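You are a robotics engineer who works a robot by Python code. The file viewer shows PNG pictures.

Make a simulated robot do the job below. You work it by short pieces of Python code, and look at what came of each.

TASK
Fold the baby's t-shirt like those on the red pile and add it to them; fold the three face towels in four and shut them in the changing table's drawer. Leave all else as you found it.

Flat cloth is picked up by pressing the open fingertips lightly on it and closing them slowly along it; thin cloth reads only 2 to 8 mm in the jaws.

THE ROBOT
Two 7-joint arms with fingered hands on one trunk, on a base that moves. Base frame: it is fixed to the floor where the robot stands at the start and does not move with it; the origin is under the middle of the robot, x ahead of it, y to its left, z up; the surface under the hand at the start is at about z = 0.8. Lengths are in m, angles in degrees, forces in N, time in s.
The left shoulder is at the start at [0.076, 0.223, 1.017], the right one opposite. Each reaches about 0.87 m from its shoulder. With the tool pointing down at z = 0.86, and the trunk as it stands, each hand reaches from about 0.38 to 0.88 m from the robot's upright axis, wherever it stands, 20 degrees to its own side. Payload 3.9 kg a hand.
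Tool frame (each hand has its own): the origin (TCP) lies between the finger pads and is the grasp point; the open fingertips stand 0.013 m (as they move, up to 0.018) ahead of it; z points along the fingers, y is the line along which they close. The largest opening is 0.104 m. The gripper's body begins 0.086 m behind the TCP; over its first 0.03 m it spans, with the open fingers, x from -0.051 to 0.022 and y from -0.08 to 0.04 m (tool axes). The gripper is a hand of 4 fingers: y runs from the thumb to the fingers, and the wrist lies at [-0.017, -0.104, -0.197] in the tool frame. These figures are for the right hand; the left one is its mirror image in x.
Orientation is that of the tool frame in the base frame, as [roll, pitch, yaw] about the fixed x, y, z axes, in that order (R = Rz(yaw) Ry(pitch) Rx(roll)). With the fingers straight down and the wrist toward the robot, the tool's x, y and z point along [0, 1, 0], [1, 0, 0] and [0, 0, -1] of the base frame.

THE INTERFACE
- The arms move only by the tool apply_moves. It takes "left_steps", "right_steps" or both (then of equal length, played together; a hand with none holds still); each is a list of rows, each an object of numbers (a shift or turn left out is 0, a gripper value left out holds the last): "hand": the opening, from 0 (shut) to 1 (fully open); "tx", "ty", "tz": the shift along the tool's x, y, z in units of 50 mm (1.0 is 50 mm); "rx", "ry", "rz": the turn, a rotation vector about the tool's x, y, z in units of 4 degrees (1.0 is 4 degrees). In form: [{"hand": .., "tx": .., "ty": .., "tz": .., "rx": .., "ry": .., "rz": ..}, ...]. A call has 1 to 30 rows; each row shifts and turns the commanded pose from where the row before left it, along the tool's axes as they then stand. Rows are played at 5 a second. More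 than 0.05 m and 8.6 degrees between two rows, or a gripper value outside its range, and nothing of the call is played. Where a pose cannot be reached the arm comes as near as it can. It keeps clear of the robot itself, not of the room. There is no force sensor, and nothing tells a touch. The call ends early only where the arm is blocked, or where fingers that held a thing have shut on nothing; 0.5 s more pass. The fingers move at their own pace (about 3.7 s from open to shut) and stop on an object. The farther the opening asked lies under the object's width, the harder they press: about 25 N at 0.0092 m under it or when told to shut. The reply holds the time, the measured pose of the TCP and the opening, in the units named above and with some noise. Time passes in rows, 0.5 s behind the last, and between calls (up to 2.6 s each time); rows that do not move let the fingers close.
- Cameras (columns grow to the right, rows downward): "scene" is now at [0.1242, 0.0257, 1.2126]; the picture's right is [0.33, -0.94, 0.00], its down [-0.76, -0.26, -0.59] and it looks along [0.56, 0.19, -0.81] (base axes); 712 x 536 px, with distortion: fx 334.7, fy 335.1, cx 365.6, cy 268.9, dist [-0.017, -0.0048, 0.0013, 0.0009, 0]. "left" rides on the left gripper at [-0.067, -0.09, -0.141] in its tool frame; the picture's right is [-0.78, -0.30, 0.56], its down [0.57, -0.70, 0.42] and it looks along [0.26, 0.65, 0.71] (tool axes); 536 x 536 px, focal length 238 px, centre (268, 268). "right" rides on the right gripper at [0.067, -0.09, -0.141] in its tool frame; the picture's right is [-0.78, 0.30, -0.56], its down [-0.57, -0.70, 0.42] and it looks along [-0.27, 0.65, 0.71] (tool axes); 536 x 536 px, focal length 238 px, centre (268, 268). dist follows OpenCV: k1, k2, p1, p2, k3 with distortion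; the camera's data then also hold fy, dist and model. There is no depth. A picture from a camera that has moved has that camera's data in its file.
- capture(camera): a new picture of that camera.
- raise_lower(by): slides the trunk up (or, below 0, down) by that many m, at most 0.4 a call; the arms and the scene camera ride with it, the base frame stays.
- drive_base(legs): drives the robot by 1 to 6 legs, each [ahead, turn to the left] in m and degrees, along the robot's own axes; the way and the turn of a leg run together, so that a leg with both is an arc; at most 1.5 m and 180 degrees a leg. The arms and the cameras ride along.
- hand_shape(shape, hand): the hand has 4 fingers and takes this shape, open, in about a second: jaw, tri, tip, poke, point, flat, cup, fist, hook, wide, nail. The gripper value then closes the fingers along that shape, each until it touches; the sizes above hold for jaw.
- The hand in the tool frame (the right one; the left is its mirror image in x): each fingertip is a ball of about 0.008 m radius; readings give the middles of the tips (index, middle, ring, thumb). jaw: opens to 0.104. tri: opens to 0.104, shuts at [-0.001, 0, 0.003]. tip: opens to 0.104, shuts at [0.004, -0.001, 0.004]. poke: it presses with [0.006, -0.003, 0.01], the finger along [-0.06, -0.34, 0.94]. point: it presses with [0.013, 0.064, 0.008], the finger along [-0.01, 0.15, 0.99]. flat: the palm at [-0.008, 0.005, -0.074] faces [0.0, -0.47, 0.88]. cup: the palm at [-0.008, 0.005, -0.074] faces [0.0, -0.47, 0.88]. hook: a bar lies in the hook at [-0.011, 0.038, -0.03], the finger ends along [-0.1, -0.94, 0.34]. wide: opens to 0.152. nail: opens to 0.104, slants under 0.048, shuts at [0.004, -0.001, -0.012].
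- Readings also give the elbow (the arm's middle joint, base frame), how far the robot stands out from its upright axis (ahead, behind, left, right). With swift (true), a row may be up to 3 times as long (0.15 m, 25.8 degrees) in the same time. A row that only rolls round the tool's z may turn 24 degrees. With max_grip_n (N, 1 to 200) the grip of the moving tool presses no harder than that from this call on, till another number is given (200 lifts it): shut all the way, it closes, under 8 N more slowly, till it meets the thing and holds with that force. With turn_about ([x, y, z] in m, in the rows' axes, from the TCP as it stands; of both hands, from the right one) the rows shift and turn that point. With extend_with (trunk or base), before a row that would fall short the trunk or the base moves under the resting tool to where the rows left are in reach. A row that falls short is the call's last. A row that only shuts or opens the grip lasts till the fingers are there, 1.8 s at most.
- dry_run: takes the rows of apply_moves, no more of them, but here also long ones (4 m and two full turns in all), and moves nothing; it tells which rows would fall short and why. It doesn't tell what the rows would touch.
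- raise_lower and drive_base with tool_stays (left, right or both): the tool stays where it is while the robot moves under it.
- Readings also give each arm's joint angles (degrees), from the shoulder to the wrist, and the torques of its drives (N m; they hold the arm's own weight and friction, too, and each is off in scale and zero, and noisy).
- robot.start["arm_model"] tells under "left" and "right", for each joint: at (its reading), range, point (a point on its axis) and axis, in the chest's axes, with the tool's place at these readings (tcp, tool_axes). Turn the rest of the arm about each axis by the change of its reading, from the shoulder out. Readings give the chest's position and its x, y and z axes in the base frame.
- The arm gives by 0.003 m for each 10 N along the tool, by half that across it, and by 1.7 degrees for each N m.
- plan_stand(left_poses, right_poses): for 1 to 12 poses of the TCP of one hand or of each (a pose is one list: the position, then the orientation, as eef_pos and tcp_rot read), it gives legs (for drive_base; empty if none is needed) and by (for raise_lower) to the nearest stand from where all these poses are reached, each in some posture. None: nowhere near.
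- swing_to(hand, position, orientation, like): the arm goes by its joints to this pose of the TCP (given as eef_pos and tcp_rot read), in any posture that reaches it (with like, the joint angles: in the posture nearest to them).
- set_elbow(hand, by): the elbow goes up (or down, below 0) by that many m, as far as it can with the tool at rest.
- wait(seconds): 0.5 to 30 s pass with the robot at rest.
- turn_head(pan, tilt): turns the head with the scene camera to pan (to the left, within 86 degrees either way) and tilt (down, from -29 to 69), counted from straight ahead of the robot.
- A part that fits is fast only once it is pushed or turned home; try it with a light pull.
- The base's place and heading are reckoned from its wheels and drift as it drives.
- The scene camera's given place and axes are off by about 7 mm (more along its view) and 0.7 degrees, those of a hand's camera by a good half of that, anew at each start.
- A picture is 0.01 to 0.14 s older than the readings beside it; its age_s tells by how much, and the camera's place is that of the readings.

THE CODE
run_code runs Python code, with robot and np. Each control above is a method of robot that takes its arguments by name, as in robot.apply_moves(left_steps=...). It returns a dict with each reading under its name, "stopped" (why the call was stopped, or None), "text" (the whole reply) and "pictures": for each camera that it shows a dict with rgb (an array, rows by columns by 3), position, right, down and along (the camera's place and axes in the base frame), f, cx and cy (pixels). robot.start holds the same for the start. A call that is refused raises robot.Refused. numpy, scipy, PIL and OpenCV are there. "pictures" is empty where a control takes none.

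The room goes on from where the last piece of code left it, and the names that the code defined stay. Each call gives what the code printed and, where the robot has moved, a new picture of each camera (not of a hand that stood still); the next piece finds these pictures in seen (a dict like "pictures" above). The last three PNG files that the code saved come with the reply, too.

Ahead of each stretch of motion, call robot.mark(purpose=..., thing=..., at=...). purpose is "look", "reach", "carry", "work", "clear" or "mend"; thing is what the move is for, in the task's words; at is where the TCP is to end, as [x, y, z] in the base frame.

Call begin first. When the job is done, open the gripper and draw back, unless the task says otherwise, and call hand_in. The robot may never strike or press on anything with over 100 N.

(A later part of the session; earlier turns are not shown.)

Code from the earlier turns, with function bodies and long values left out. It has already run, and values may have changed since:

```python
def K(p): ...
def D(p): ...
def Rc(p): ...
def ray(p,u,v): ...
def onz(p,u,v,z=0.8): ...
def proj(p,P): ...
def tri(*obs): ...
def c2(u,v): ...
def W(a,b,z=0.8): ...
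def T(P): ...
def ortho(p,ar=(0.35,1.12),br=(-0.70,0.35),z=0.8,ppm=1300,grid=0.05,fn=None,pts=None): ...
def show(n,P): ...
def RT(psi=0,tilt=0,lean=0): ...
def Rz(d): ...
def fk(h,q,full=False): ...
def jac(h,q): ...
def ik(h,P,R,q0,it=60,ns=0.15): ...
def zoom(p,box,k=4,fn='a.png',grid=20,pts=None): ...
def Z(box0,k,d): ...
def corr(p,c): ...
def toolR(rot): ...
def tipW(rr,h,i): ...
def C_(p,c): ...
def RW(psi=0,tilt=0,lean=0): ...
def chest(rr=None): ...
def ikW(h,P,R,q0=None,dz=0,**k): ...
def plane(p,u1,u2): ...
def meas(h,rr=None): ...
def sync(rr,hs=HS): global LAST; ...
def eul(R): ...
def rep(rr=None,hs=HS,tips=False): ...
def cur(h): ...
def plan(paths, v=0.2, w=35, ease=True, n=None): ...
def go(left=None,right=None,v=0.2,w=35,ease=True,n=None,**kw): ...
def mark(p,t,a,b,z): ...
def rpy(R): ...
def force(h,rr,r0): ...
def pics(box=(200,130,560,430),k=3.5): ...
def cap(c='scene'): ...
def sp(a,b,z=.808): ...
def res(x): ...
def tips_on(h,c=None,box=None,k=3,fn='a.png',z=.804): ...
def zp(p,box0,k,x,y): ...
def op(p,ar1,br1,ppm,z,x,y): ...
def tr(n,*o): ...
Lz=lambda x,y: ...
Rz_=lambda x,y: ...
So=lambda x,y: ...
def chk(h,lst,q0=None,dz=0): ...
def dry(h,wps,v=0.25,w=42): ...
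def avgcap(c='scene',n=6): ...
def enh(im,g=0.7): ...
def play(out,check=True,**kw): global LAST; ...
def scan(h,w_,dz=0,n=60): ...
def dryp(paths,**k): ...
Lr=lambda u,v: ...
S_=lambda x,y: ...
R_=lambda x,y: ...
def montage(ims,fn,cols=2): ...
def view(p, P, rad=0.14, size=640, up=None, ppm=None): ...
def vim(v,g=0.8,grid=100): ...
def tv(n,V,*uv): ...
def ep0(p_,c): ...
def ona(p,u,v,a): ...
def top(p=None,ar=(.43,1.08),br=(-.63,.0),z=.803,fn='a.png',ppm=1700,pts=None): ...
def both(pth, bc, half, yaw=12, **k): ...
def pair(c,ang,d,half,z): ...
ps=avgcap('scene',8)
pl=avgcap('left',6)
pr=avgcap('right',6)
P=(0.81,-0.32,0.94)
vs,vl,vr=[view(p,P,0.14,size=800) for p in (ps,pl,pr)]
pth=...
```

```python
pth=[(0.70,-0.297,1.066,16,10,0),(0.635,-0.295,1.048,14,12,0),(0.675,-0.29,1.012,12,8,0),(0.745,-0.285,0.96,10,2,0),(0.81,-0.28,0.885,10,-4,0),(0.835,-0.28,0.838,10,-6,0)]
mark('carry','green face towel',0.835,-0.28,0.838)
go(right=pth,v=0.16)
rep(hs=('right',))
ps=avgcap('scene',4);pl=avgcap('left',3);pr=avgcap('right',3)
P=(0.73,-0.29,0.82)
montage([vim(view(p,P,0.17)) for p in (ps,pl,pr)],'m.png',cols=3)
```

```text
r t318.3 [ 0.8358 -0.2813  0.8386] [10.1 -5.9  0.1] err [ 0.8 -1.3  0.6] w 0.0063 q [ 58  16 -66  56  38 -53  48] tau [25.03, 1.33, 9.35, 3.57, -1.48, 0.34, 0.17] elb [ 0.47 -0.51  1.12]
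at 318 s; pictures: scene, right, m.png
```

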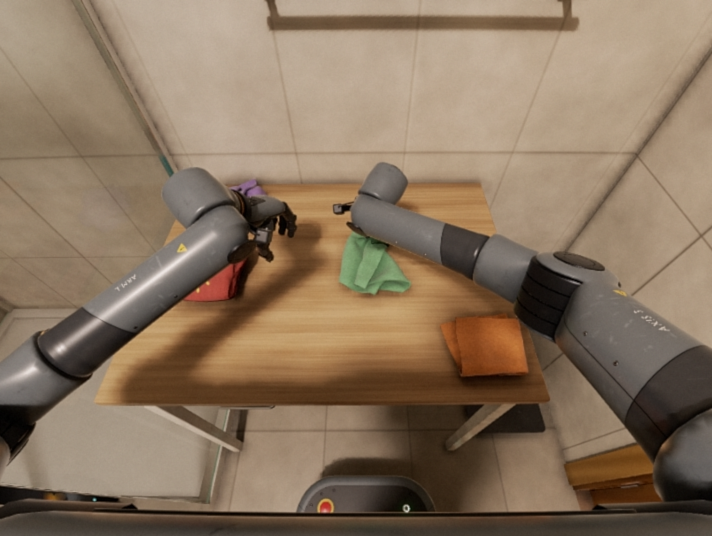

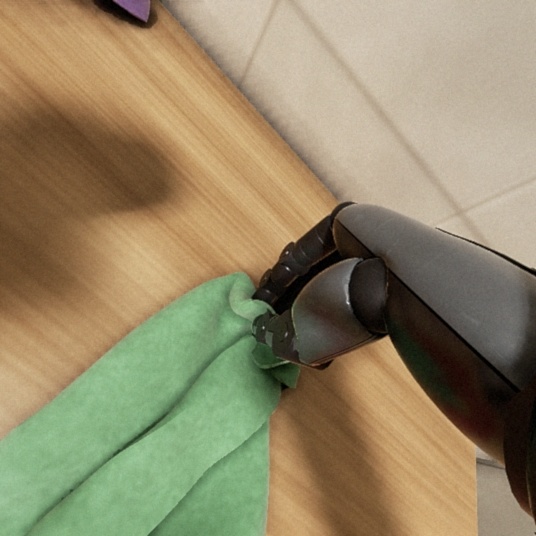

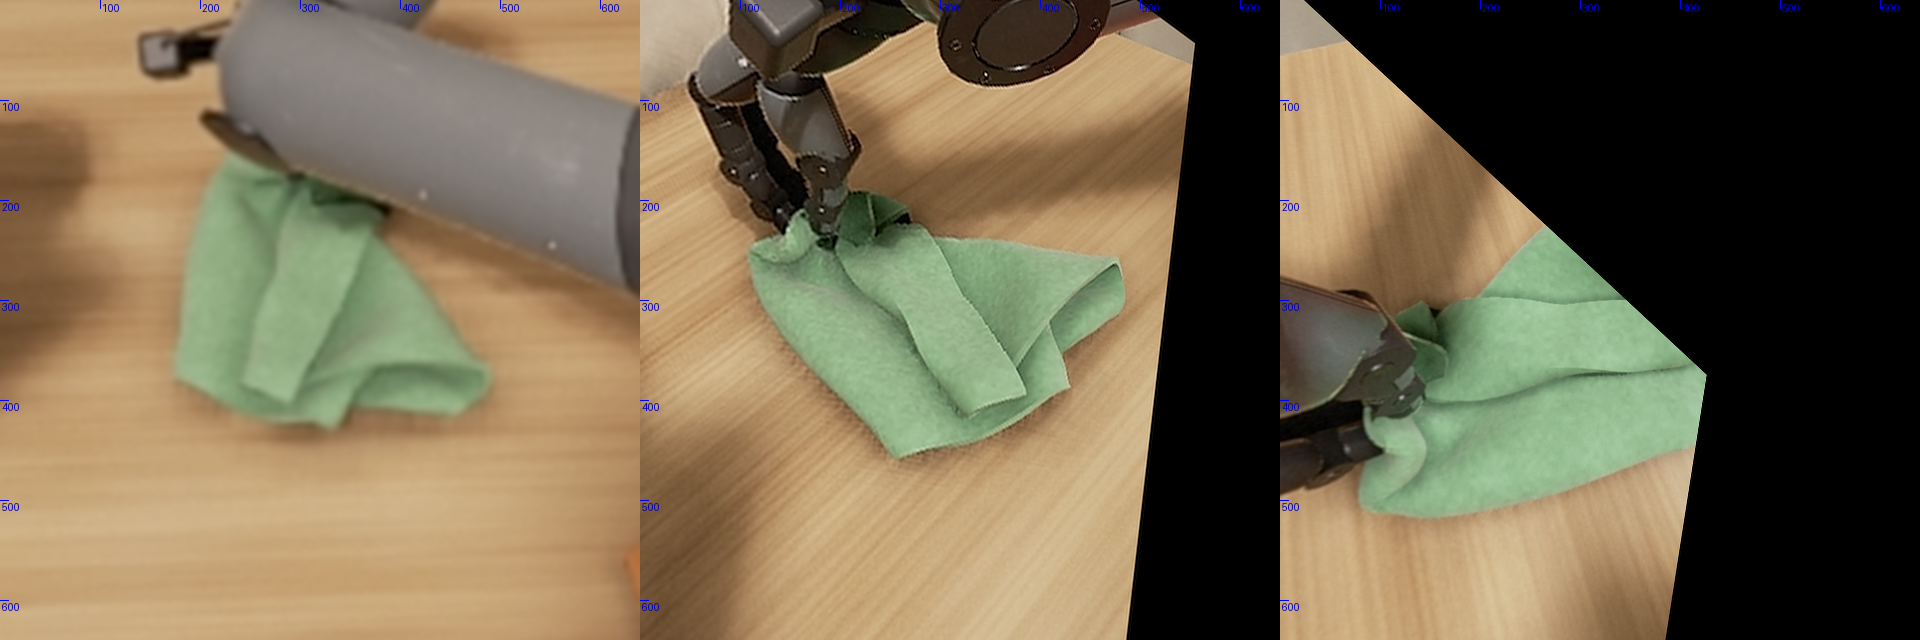

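```python
ps=avgcap('scene',8);pl=avgcap('left',8)
P=(0.66,-0.29,0.81)
vs,vl=[view(p,P,0.11,size=900) for p in (ps,pl)]
montage([vim(v,g=1.1) for v in (vs,vl)],'m.png',cols=2)
```

```text
at 318 s; pictures: m.png
```

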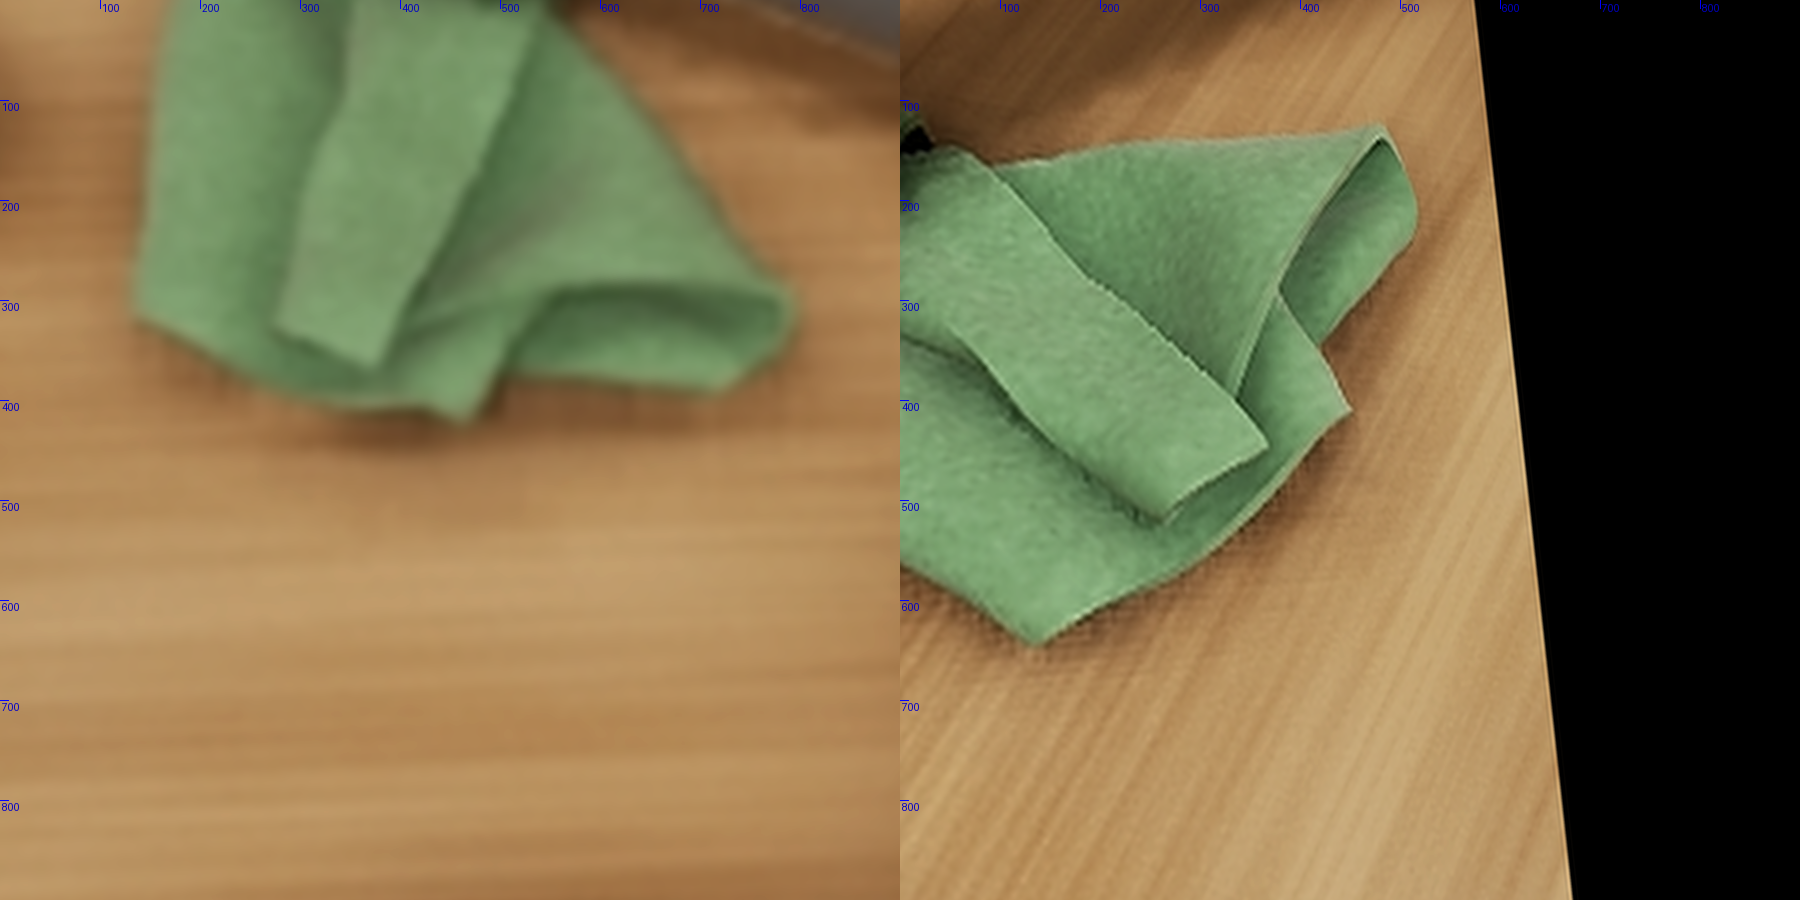

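```python
V=[vs,vl]
X_=tv('X',V,(467,424),(452,410)); Y_=tv('Y',V,(374,367),(368,445)); L_=tv('L',V,(136,314),(132,645)); tv('Yp',V,(276,325),(265,522)); tv('R',V,(725,392),(515,235)); tv('Rtop',V,(790,288),(483,127))
mark('clear','green face towel',0.72,-0.47,0.95)
go(right=[(0.838,-0.28,0.842,10,-6,0,0.40)],n=5,ease=False)
go(right=[(0.845,-0.285,0.89,12,-3,0,0.42),(0.80,-0.37,0.94,18,3,0,0.42),(0.72,-0.47,0.95,22,5,0,0.42)],v=0.22)
rep(hs=('right',))
ps=avgcap('scene',8);pl=avgcap('left',6);pr=avgcap('right',6)
P=(0.73,-0.29,0.82)
vs,vl,vr=[view(p,P,0.16,size=900) for p in (ps,pl,pr)]
montage([vim(v,g=1.0) for v in (vs,vl)],'m.png',cols=2)
vim(vr).save('m2.png')
```

```text
X [ 0.6613 -0.2943  0.8203] [0.0004 0.0004]
Y [ 0.6724 -0.2723  0.8296] [0.0001 0.0001]
L [ 0.703  -0.2131  0.811 ] [0. 0.]
Yp [ 0.6872 -0.248   0.8248] [0.0014 0.0014]
R [ 0.6722 -0.3583  0.8121] [0.0002 0.0002]
Rtop [ 0.6893 -0.3743  0.8308] [0.0006 0.0006]
r t321.8 [ 0.7199 -0.4705  0.9502] [21.8  5.  -0.1] err [-0.1 -0.5  0.2] w 0.0432 q [ 34  70 -52 117  41 -46  43] tau [16.47, 6.23, 13.99, 3.3, -1.34, 0.39, 0.17] elb [ 0.34 -0.74  1.18]
at 322 s; pictures: scene, right, m.png, m2.png
```

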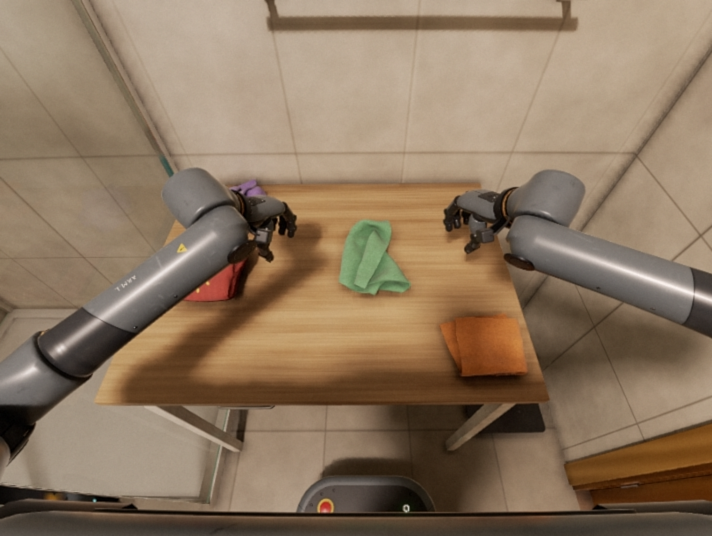

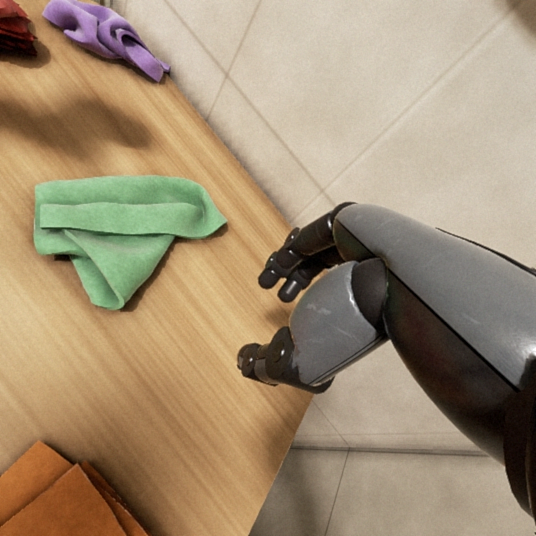

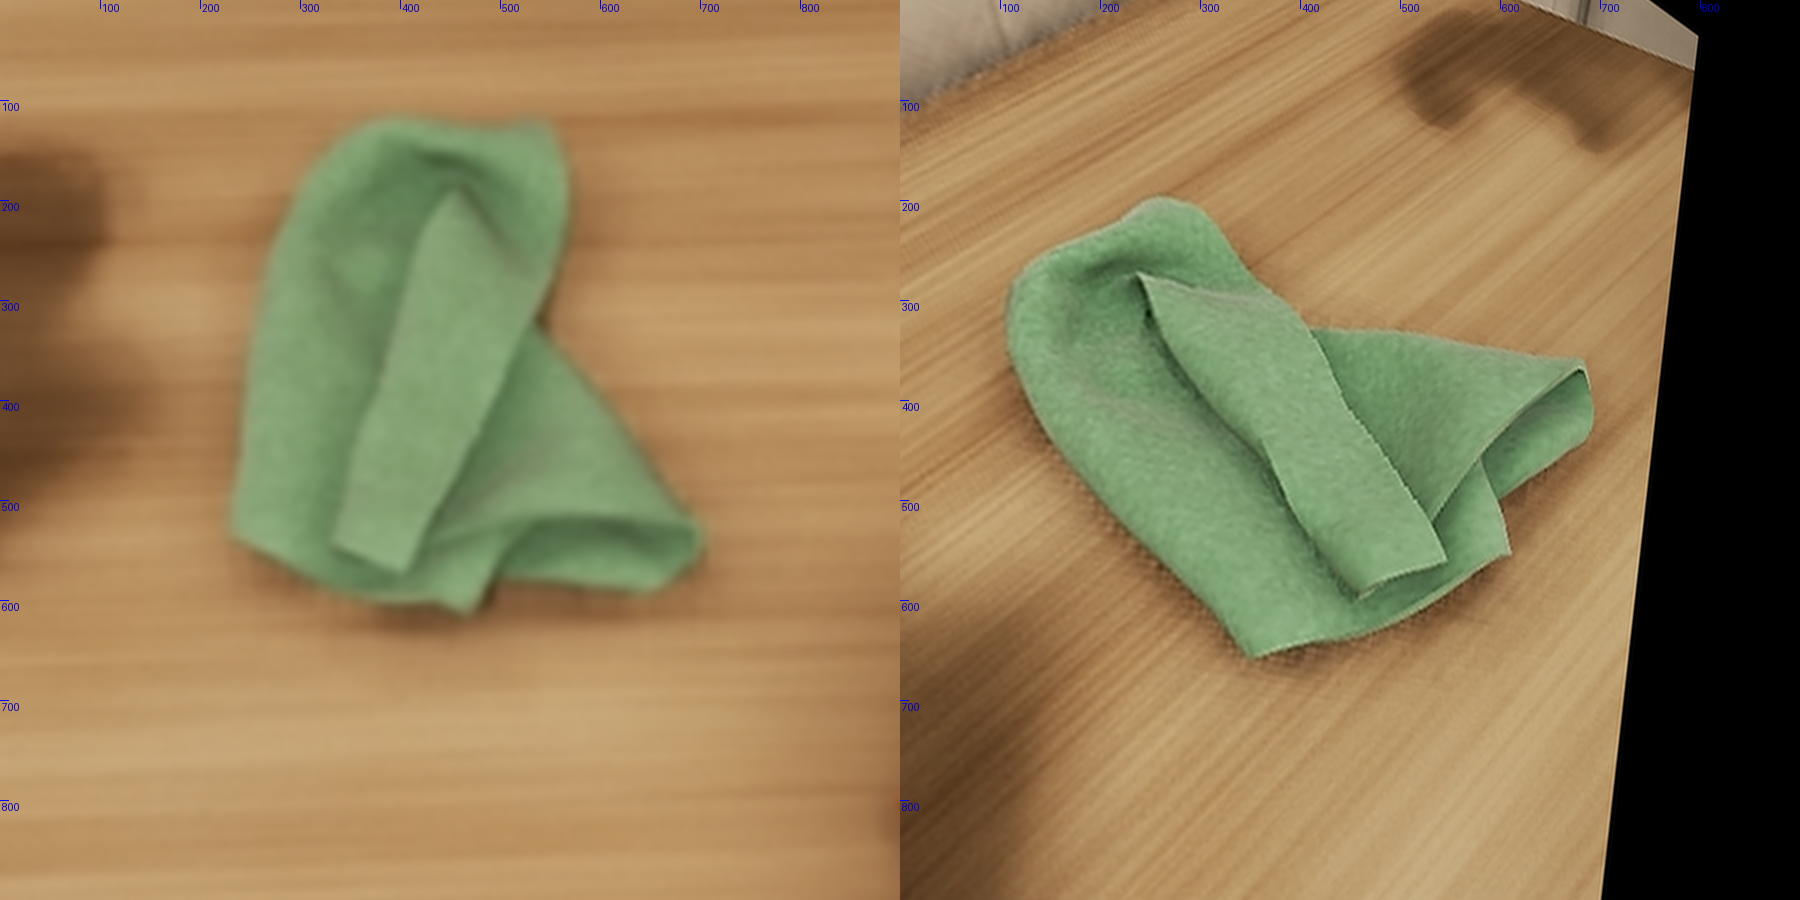

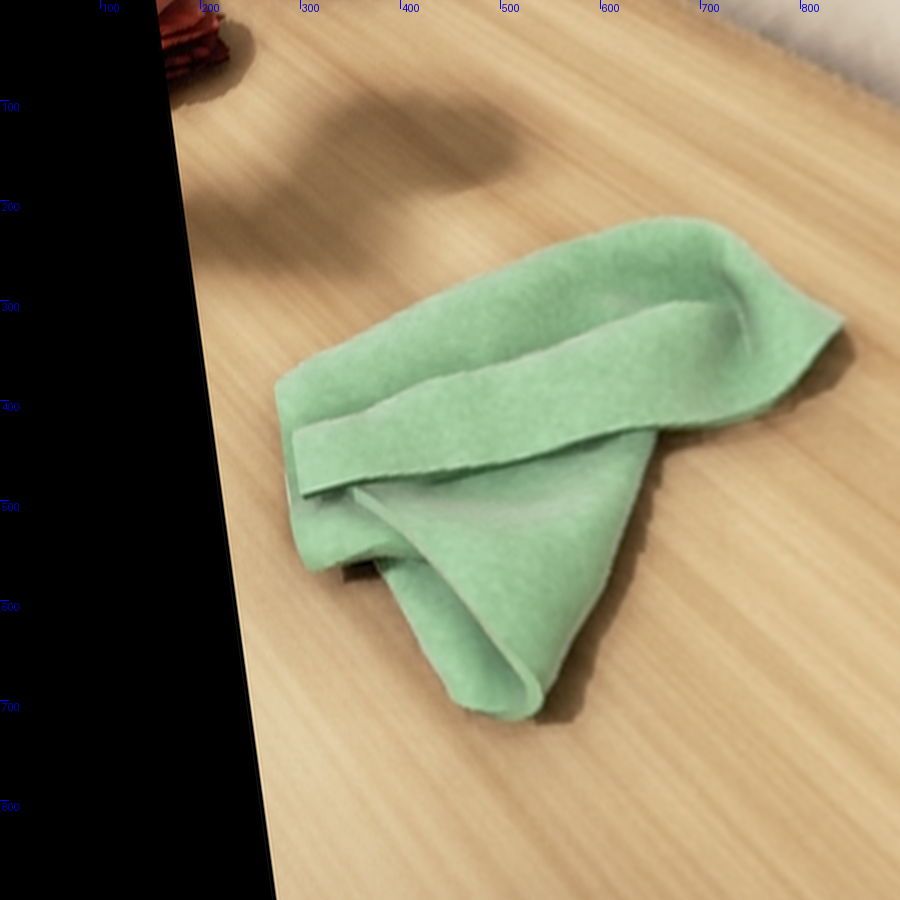

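```python
V=[vs,vl,vr]
C1=tv('C1',V,(547,120),(262,198),(845,320))
tv('Y',V,(403,572),(546,561),(305,496))
tv('pleat top',V,(458,190),(238,272),(682,301))
tv('edge mid',V,(536,320),(411,331),(657,429))
top(pr,ar=(0.76,0.94),br=(-0.40,-0.20),z=0.815,fn='t1.png',ppm=3500)
top(ps,ar=(0.76,0.94),br=(-0.40,-0.20),z=0.815,fn='t2.png',ppm=3500)
for psi,lean in [(90,0),(90,15),(90,-15),(70,0),(70,12),(70,-12)]:
    print(psi,lean,end=' ');dryp({'right':[(0.84,-0.35,0.88,psi,3,lean),(0.855,-0.315,0.813,psi,3,lean)]})
```

```text
C1 [ 0.8871 -0.3376  0.8239] [0.0031 0.0027 0.0024]
Y [ 0.6771 -0.2743  0.8217] [0.0024 0.0021 0.0018]
pleat top [ 0.845  -0.2955  0.8305] [0.0021 0.0025 0.0028]
edge mid [ 0.7905 -0.3274  0.8169] [0.0029 0.0059 0.0054]
90 0 18 right hand would fall short: row 13, 14, 15, 16, 17, 18 (row 13: the arm is stretched; short by 0.003 m and 0.0 degrees; no clear posture reaches the last pose from here; it does with the base 0.1 m ahead and 0.0 to the left and t
90 15 19 right hand would fall short: row 11, 12, 13, 14, 15, 16, 17, 18, 19 (row 11: the arm is stretched; short by 0.01 m and 2.0 degrees; no clear posture reaches the last pose from here; it does with the base 0.2 m ahead and 0.0 to the
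90 -15 18 right hand would fall short: row 17, 18 (row 17: the arm is stretched; short by 0.008 m and 0.0 degrees; the last pose is in reach with the trunk moved by -0.05 m; with extend_with the robot looks for a place from which the rows a
70 0 13 right hand would fall short: row 12, 13 (row 12: the arm is stretched; short by 0.026 m and 0.0 degrees; the last pose is in reach with the trunk moved by -0.1 m; with extend_with the robot looks for a place from which the rows ar
70 12 14 right hand would fall short: row 10, 11, 12, 13, 14 (row 10: the arm is stretched; short by 0.013 m and 1.0 degrees; no clear posture reaches the last pose from here; it does with the base 0.1 m ahead and 0.0 to the left and the t
70 -12 14 every row is in reach
at 322 s; pictures: scene, t1.png, t2.png
```

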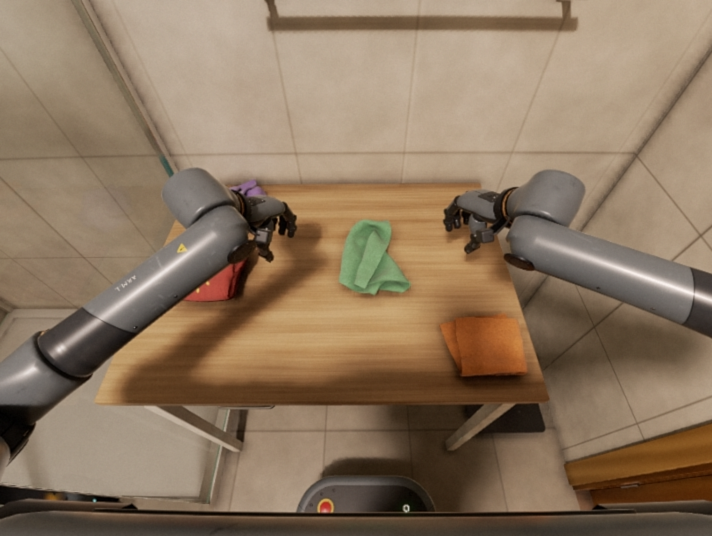

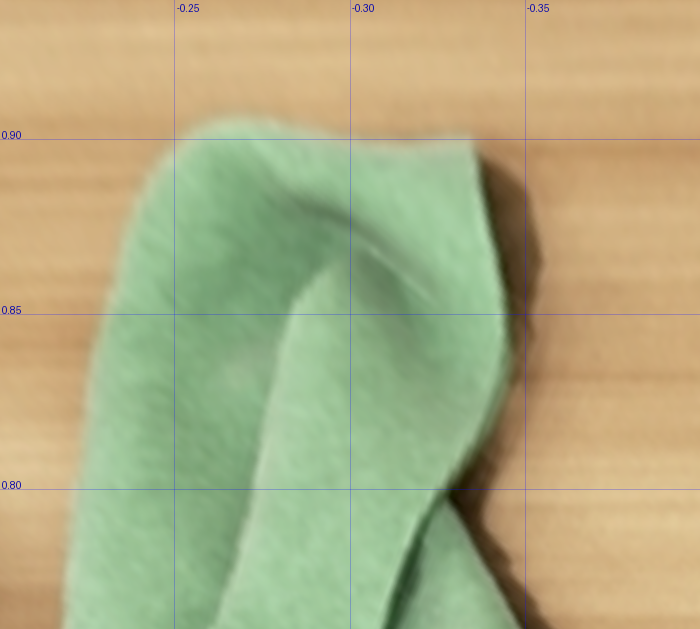

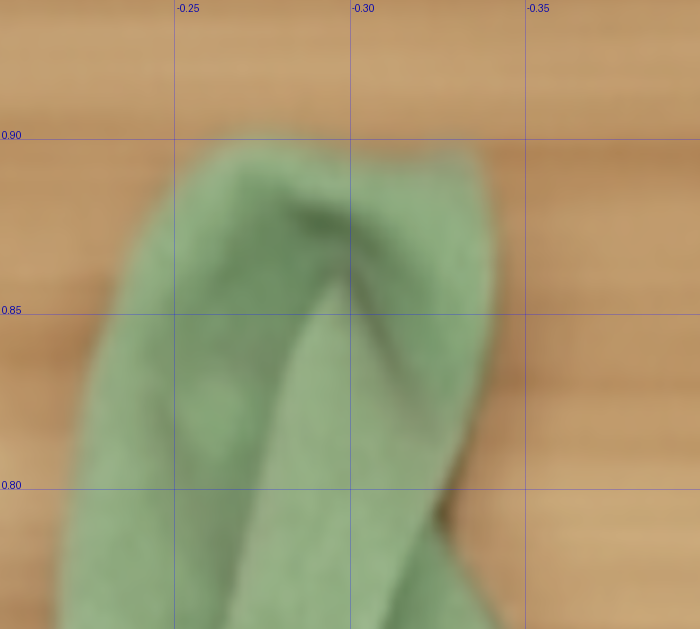

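```python
for psi,lean in [(85,-15),(85,-20),(78,-15),(78,-18),(72,-15),(85,-24)]:
    print(psi,lean,end=' ');dryp({'right':[(0.84,-0.36,0.88,psi,3,lean),(0.868,-0.328,0.813,psi,3,lean)]})
tips=np.array([[0.009,0.025,0.004],[-0.011,0.025,0.004],[-0.032,0.025,0],[0,-0.025,0.002]])
for psi,lean in [(78,-18),(85,-22)]:
    print([ (T(W(0.868,-0.328,0.813)+RW(psi,3,lean)@t)).round(4) for t in tips])
```

```text
85 -15 17 right hand would fall short: row 16, 17 (row 16: the arm is stretched; short by 0.005 m and 0.0 degrees; the last pose is in reach with the trunk moved by -0.05 m; with extend_with the robot looks for a place from which the rows a
85 -20 17 every row is in reach
78 -15 16 right hand would fall short: row 16 (row 16: the arm is stretched; short by 0.004 m and 0.0 degrees; the last pose is in reach with the trunk moved by -0.05 m; with extend_with the robot looks for a place from which the rows are i
78 -18 16 every row is in reach
72 -15 14 every row is in reach
85 -24 18 every row is in reach
[array([ 0.8661, -0.3017,  0.8077]), array([ 0.8846, -0.306 ,  0.8139]), array([ 0.9029, -0.3104,  0.8242]), array([ 0.8634, -0.3525,  0.8098])]
[array([ 0.8634, -0.3022,  0.8072]), array([ 0.8818, -0.3042,  0.8147]), array([ 0.8997, -0.3063,  0.8263]), array([ 0.8666, -0.3528,  0.8098])]
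at 322 s; pictures: scene
```

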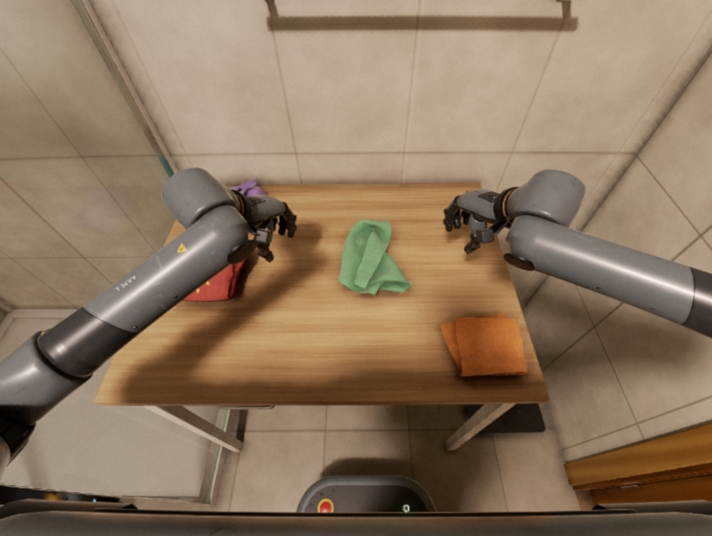

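```python
mark('reach','green face towel',0.865,-0.327,0.8135)
go(right=[(0.82,-0.38,0.91,60,6,-14,0.38),(0.858,-0.331,0.855,78,8,-20,0.36),(0.865,-0.327,0.8135,78,8,-20,0.36)],v=0.15)
rep(hs=('right',))
p1=avgcap('right',3)
go(right=[(0.865,-0.327,0.8125,78,6,-20,0.0)],n=8,ease=False,max_grip_n=18)
rep(hs=('right',))
p2=avgcap('right',3); p3=avgcap('left',3)
P=(0.865,-0.325,0.82)
montage([vim(view(p,P,0.07)) for p in (p1,p2,p3)],'m.png',cols=3)
```

```text
r t324.4 [ 0.865  -0.327   0.8179] [ 78.    8.  -20.1] err [-0.   0.   4.4] w 0.0378 q [ 58  21 -58  43 100 -35 -77] tau [20.18, 2.96, 5.1, 2.42, -0.4, 0.09, 0.19] elb [ 0.48 -0.53  1.13]
r t326.5 [ 0.8654 -0.3258  0.8164] [ 78.2   6.6 -20.3] err [0.4 1.2 3.9] w 0.012 q [ 58  21 -60  44  98 -35 -75] tau [21.35, 3.12, 6.18, 1.58, -0.71, -0.1, 0.04] elb [ 0.48 -0.53  1.13]
at 330 s; pictures: scene, right, m.png
```

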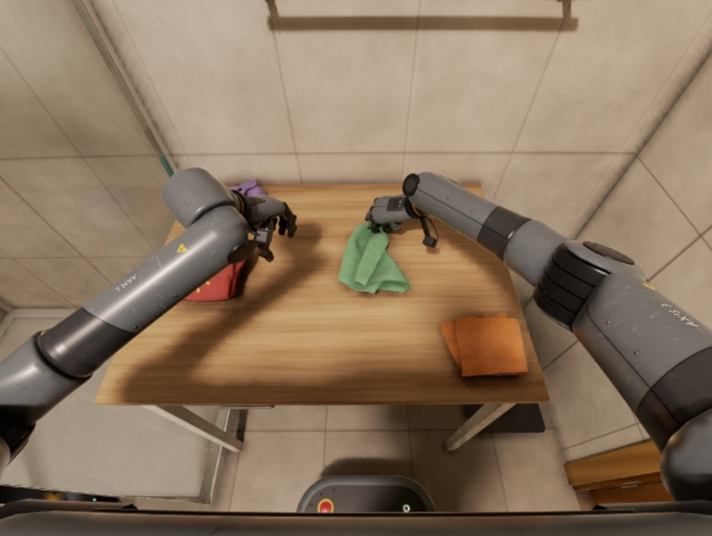

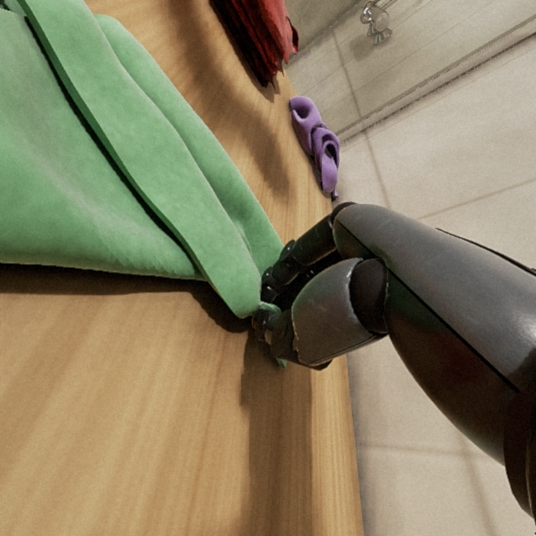

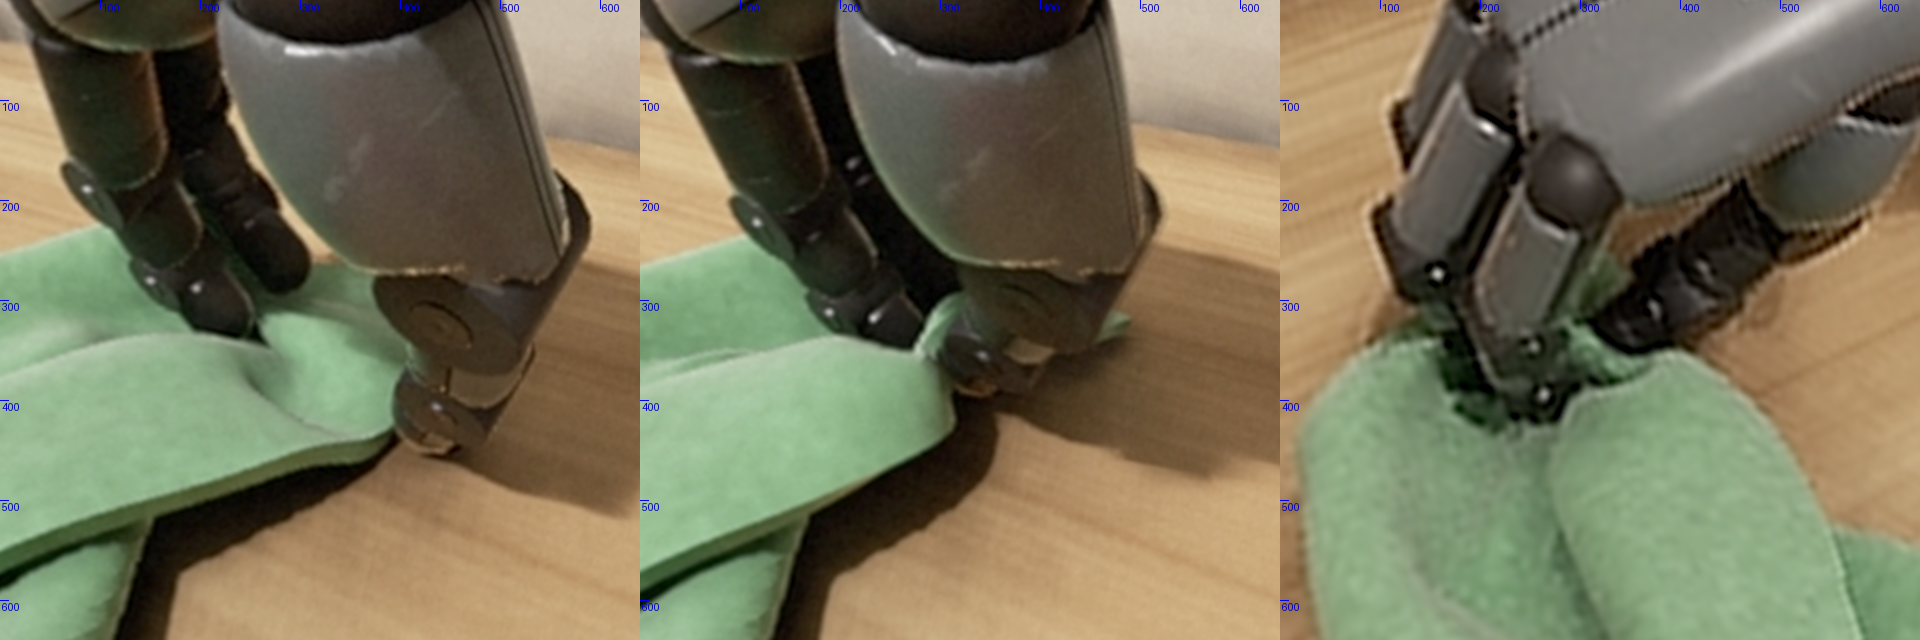

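```python
pth=[(0.858,-0.327,0.87,74,6,-18),(0.84,-0.32,0.99,52,8,-10),(0.82,-0.31,1.13,30,12,0)]
chk('right',pth)
mark('carry','green face towel',0.82,-0.31,1.13)
go(right=pth,v=0.17)
rep(hs=('right',))
ps=avgcap('scene',4);pl=avgcap('left',3);pr=avgcap('right',3)
P=(0.81,-0.30,0.96)
vs,vl,vr=[view(p,P,0.2) for p in (ps,pl,pr)]
montage([vim(v) for v in (vs,vl,vr)],'m.png',cols=3)
```

```text
r (0.858, -0.327, 0.87, 74, 6, -18) [ 56.  30. -59.  62.  83. -37. -51.] 0.0 53 elb [ 0.47 -0.57  1.14] wr [ 0.78 -0.43  1.05]
r (0.84, -0.32, 0.99, 52, 8, -10) [ 58.  41. -57.  86.  60. -46.   0.] 0.0 58 elb [ 0.46 -0.62  1.17] wr [ 0.75 -0.41  1.17]
r (0.82, -0.31, 1.13, 30, 12, 0) [ 64.  47. -52.  99.  53. -60.  34.] 0.0 45 elb [ 0.47 -0.64  1.21] wr [ 0.7 -0.4  1.3]
r t333.6 [ 0.8214 -0.3113  1.1303] [30.  11.8  0. ] err [ 1.4 -1.3  0.3] w 0.0048 q [ 71  52 -61 100  58 -54  38] tau [24.76, 3.97, 15.43, 1.47, -1.53, 0.7, 0.2] elb [ 0.47 -0.65  1.25]
at 338 s; pictures: scene, right, m.png
```

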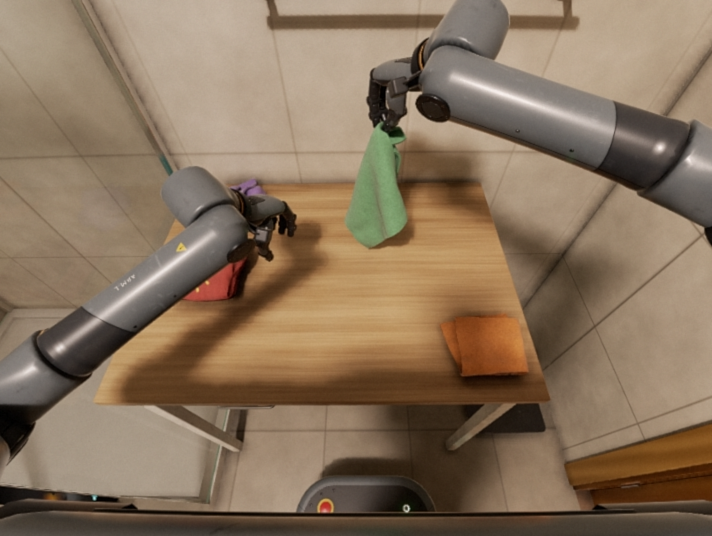

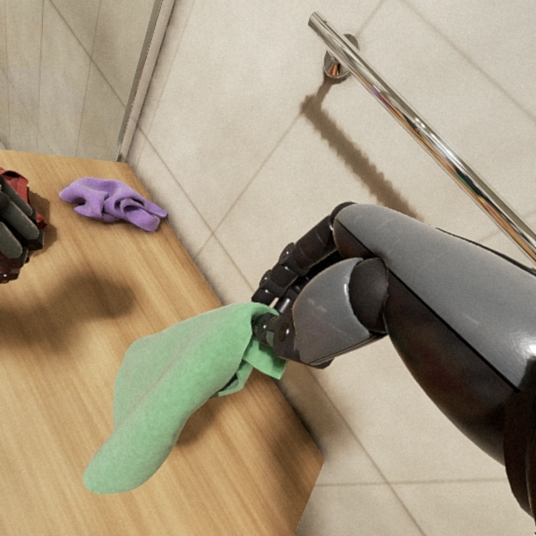

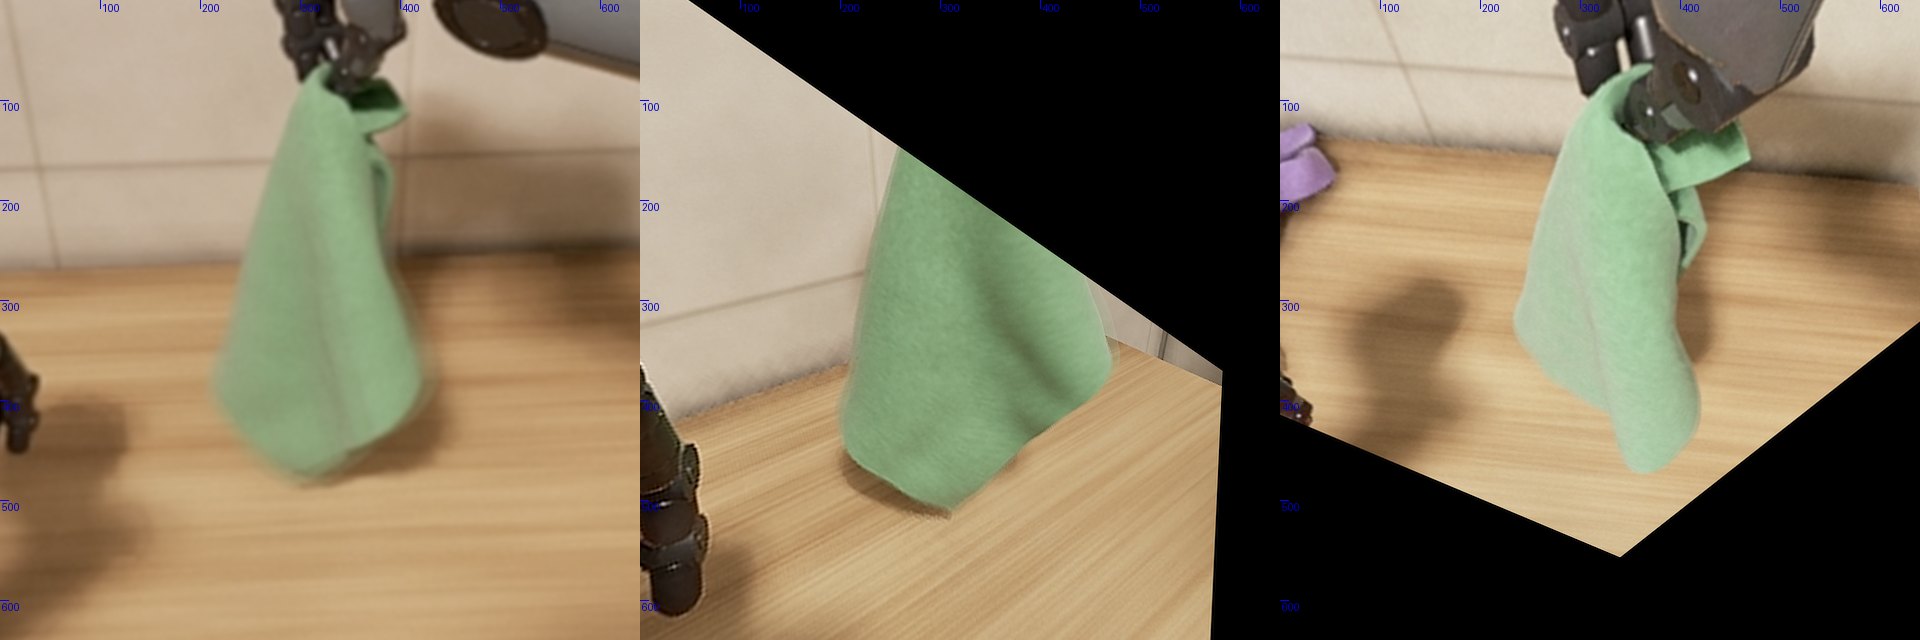

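```python
ps=avgcap('scene',4);pl=avgcap('left',3);pr=avgcap('right',3)
P=(0.80,-0.30,0.94)
vs,vl,vr=[view(p,P,0.2) for p in (ps,pl,pr)]
montage([vim(v) for v in (vs,vl,vr)],'m.png',cols=3)
for w_ in [(0.87,-0.38,1.135,60,12,-10),(0.88,-0.38,1.135,60,12,-15),(0.90,-0.38,1.135,60,15,-20)]:
    dryp({'right':[w_]}); chk('right',[w_])
```

```text
6 every row is in reach
r (0.87, -0.38, 1.135, 60, 12, -10) [ 70.  50. -51.  80.  90. -54. -24.] 0.0 61 elb [ 0.47 -0.64  1.24] wr [ 0.78 -0.5   1.31]
6 every row is in reach
r (0.88, -0.38, 1.135, 60, 12, -15) [ 71.  51. -54.  82.  86. -49. -22.] 0.0 62 elb [ 0.47 -0.65  1.25] wr [ 0.78 -0.49  1.3 ]
6 every row is in reach
r (0.9, -0.38, 1.135, 60, 15, -20) [ 71.  51. -56.  81.  81. -43. -21.] 0.0 63 elb [ 0.47 -0.64  1.25] wr [ 0.78 -0.48  1.29]
at 338 s; pictures: scene, m.png
```

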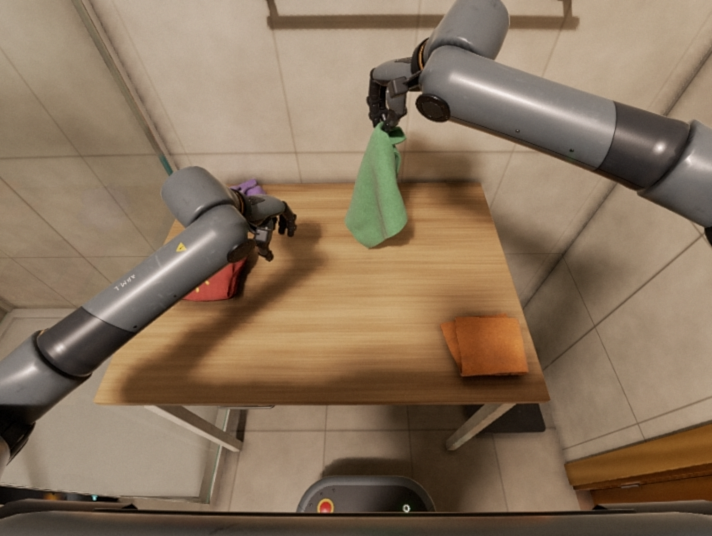

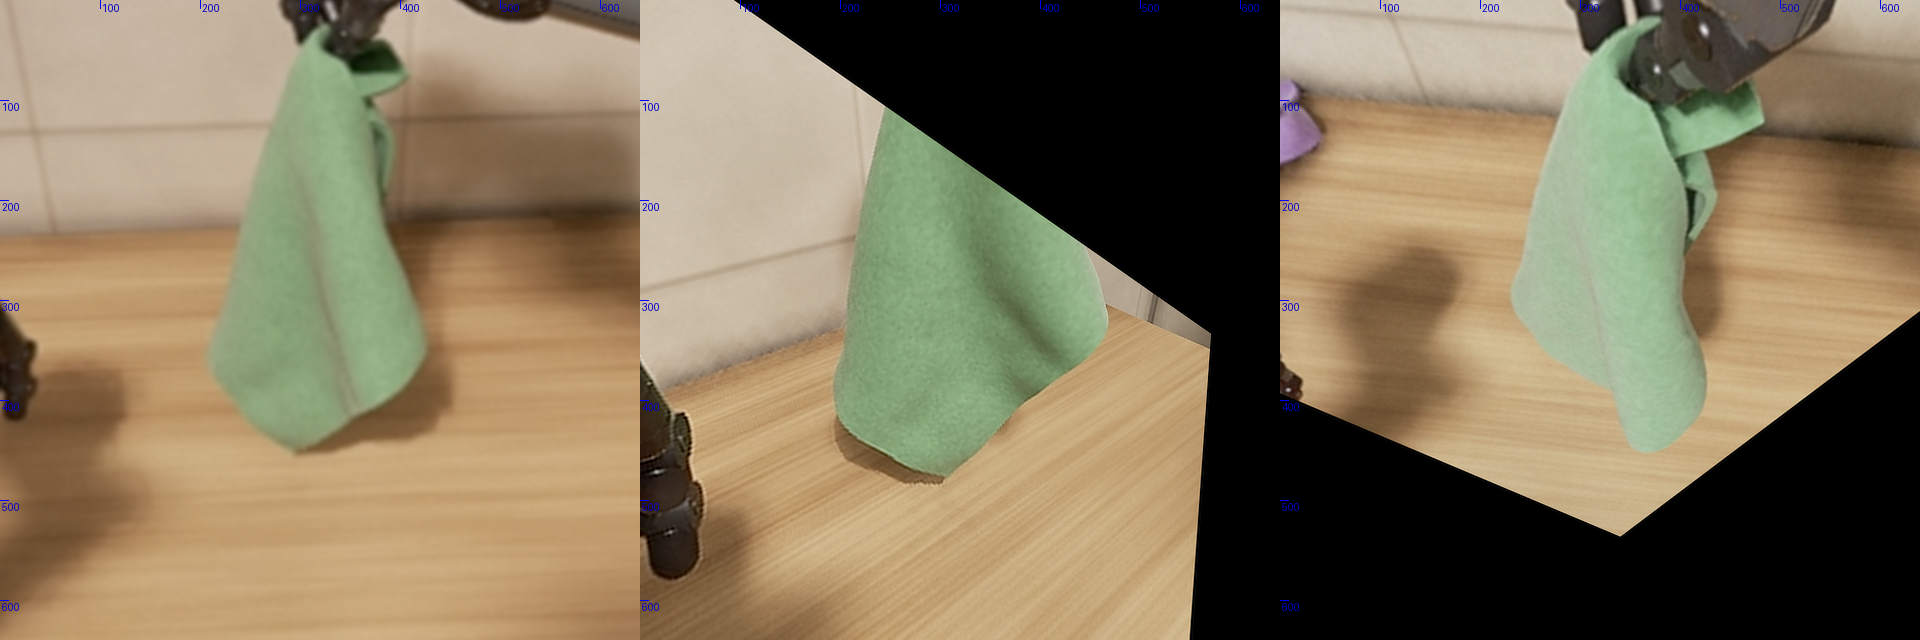

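```python
pth=[(0.865,-0.37,1.145,54,12,-12),(0.895,-0.405,1.135,70,12,-18),(0.865,-0.39,1.07,72,8,-16),(0.78,-0.355,0.965,72,5,-16),(0.69,-0.312,0.875,72,4,-18),(0.615,-0.278,0.832,72,3,-20)]
chk('right',pth)
dryp({'right':pth},v=0.16)
mark('work','green face towel',0.615,-0.278,0.832)
go(right=pth,v=0.16)
rep(hs=('right',))
ps=avgcap('scene',4);pl=avgcap('left',3);pr=avgcap('right',3)
P=(0.76,-0.34,0.82)
vs,vl,vr=[view(p,P,0.2) for p in (ps,pl,pr)]
montage([vim(v) for v in (vs,vl,vr)],'m.png',cols=3)
```

```text
r (0.865, -0.37, 1.145, 54, 12, -12) [ 72.  53. -56.  87.  81. -49.  -9.] 0.0 57 elb [ 0.46 -0.65  1.25] wr [ 0.76 -0.47  1.31]
r (0.895, -0.405, 1.135, 70, 12, -18) [ 69.  46. -43.  72.  92. -57. -44.] 0.0 58 elb [ 0.48 -0.63  1.23] wr [ 0.8  -0.52  1.3 ]
r (0.865, -0.39, 1.07, 72, 8, -16) [ 62.  45. -43.  78.  86. -58. -42.] 0.0 57 elb [ 0.47 -0.64  1.2 ] wr [ 0.79 -0.5   1.25]
r (0.78, -0.355, 0.965, 72, 5, -16) [ 48.  49. -51.  99.  70. -48. -27.] 0.0 45 elb [ 0.42 -0.67  1.15] wr [ 0.71 -0.46  1.15]
r (0.69, -0.312, 0.875, 72, 4, -18) [ 34.  46. -58. 109.  42. -43. -11.] 0.0 35 elb [ 0.38 -0.67  1.09] wr [ 0.61 -0.41  1.06]
r (0.615, -0.278, 0.832, 72, 3, -20) [ 22.  41. -62. 114.  20. -45.  -3.] 0.0 30 elb [ 0.33 -0.66  1.04] wr [ 0.53 -0.37  1.02]
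21 every row is in reach
r t343.0 [ 0.6158 -0.279   0.8327] [ 71.9   3.  -19.8] err [ 0.8 -1.   0.7] w 0.0036 q [ 30  46 -70 114  18 -41   7] tau [14.18, 1.51, 10.28, 6.08, -1.18, 0.51, 0.09] elb [ 0.36 -0.67  1.08]
at 343 s; pictures: scene, right, m.png
```

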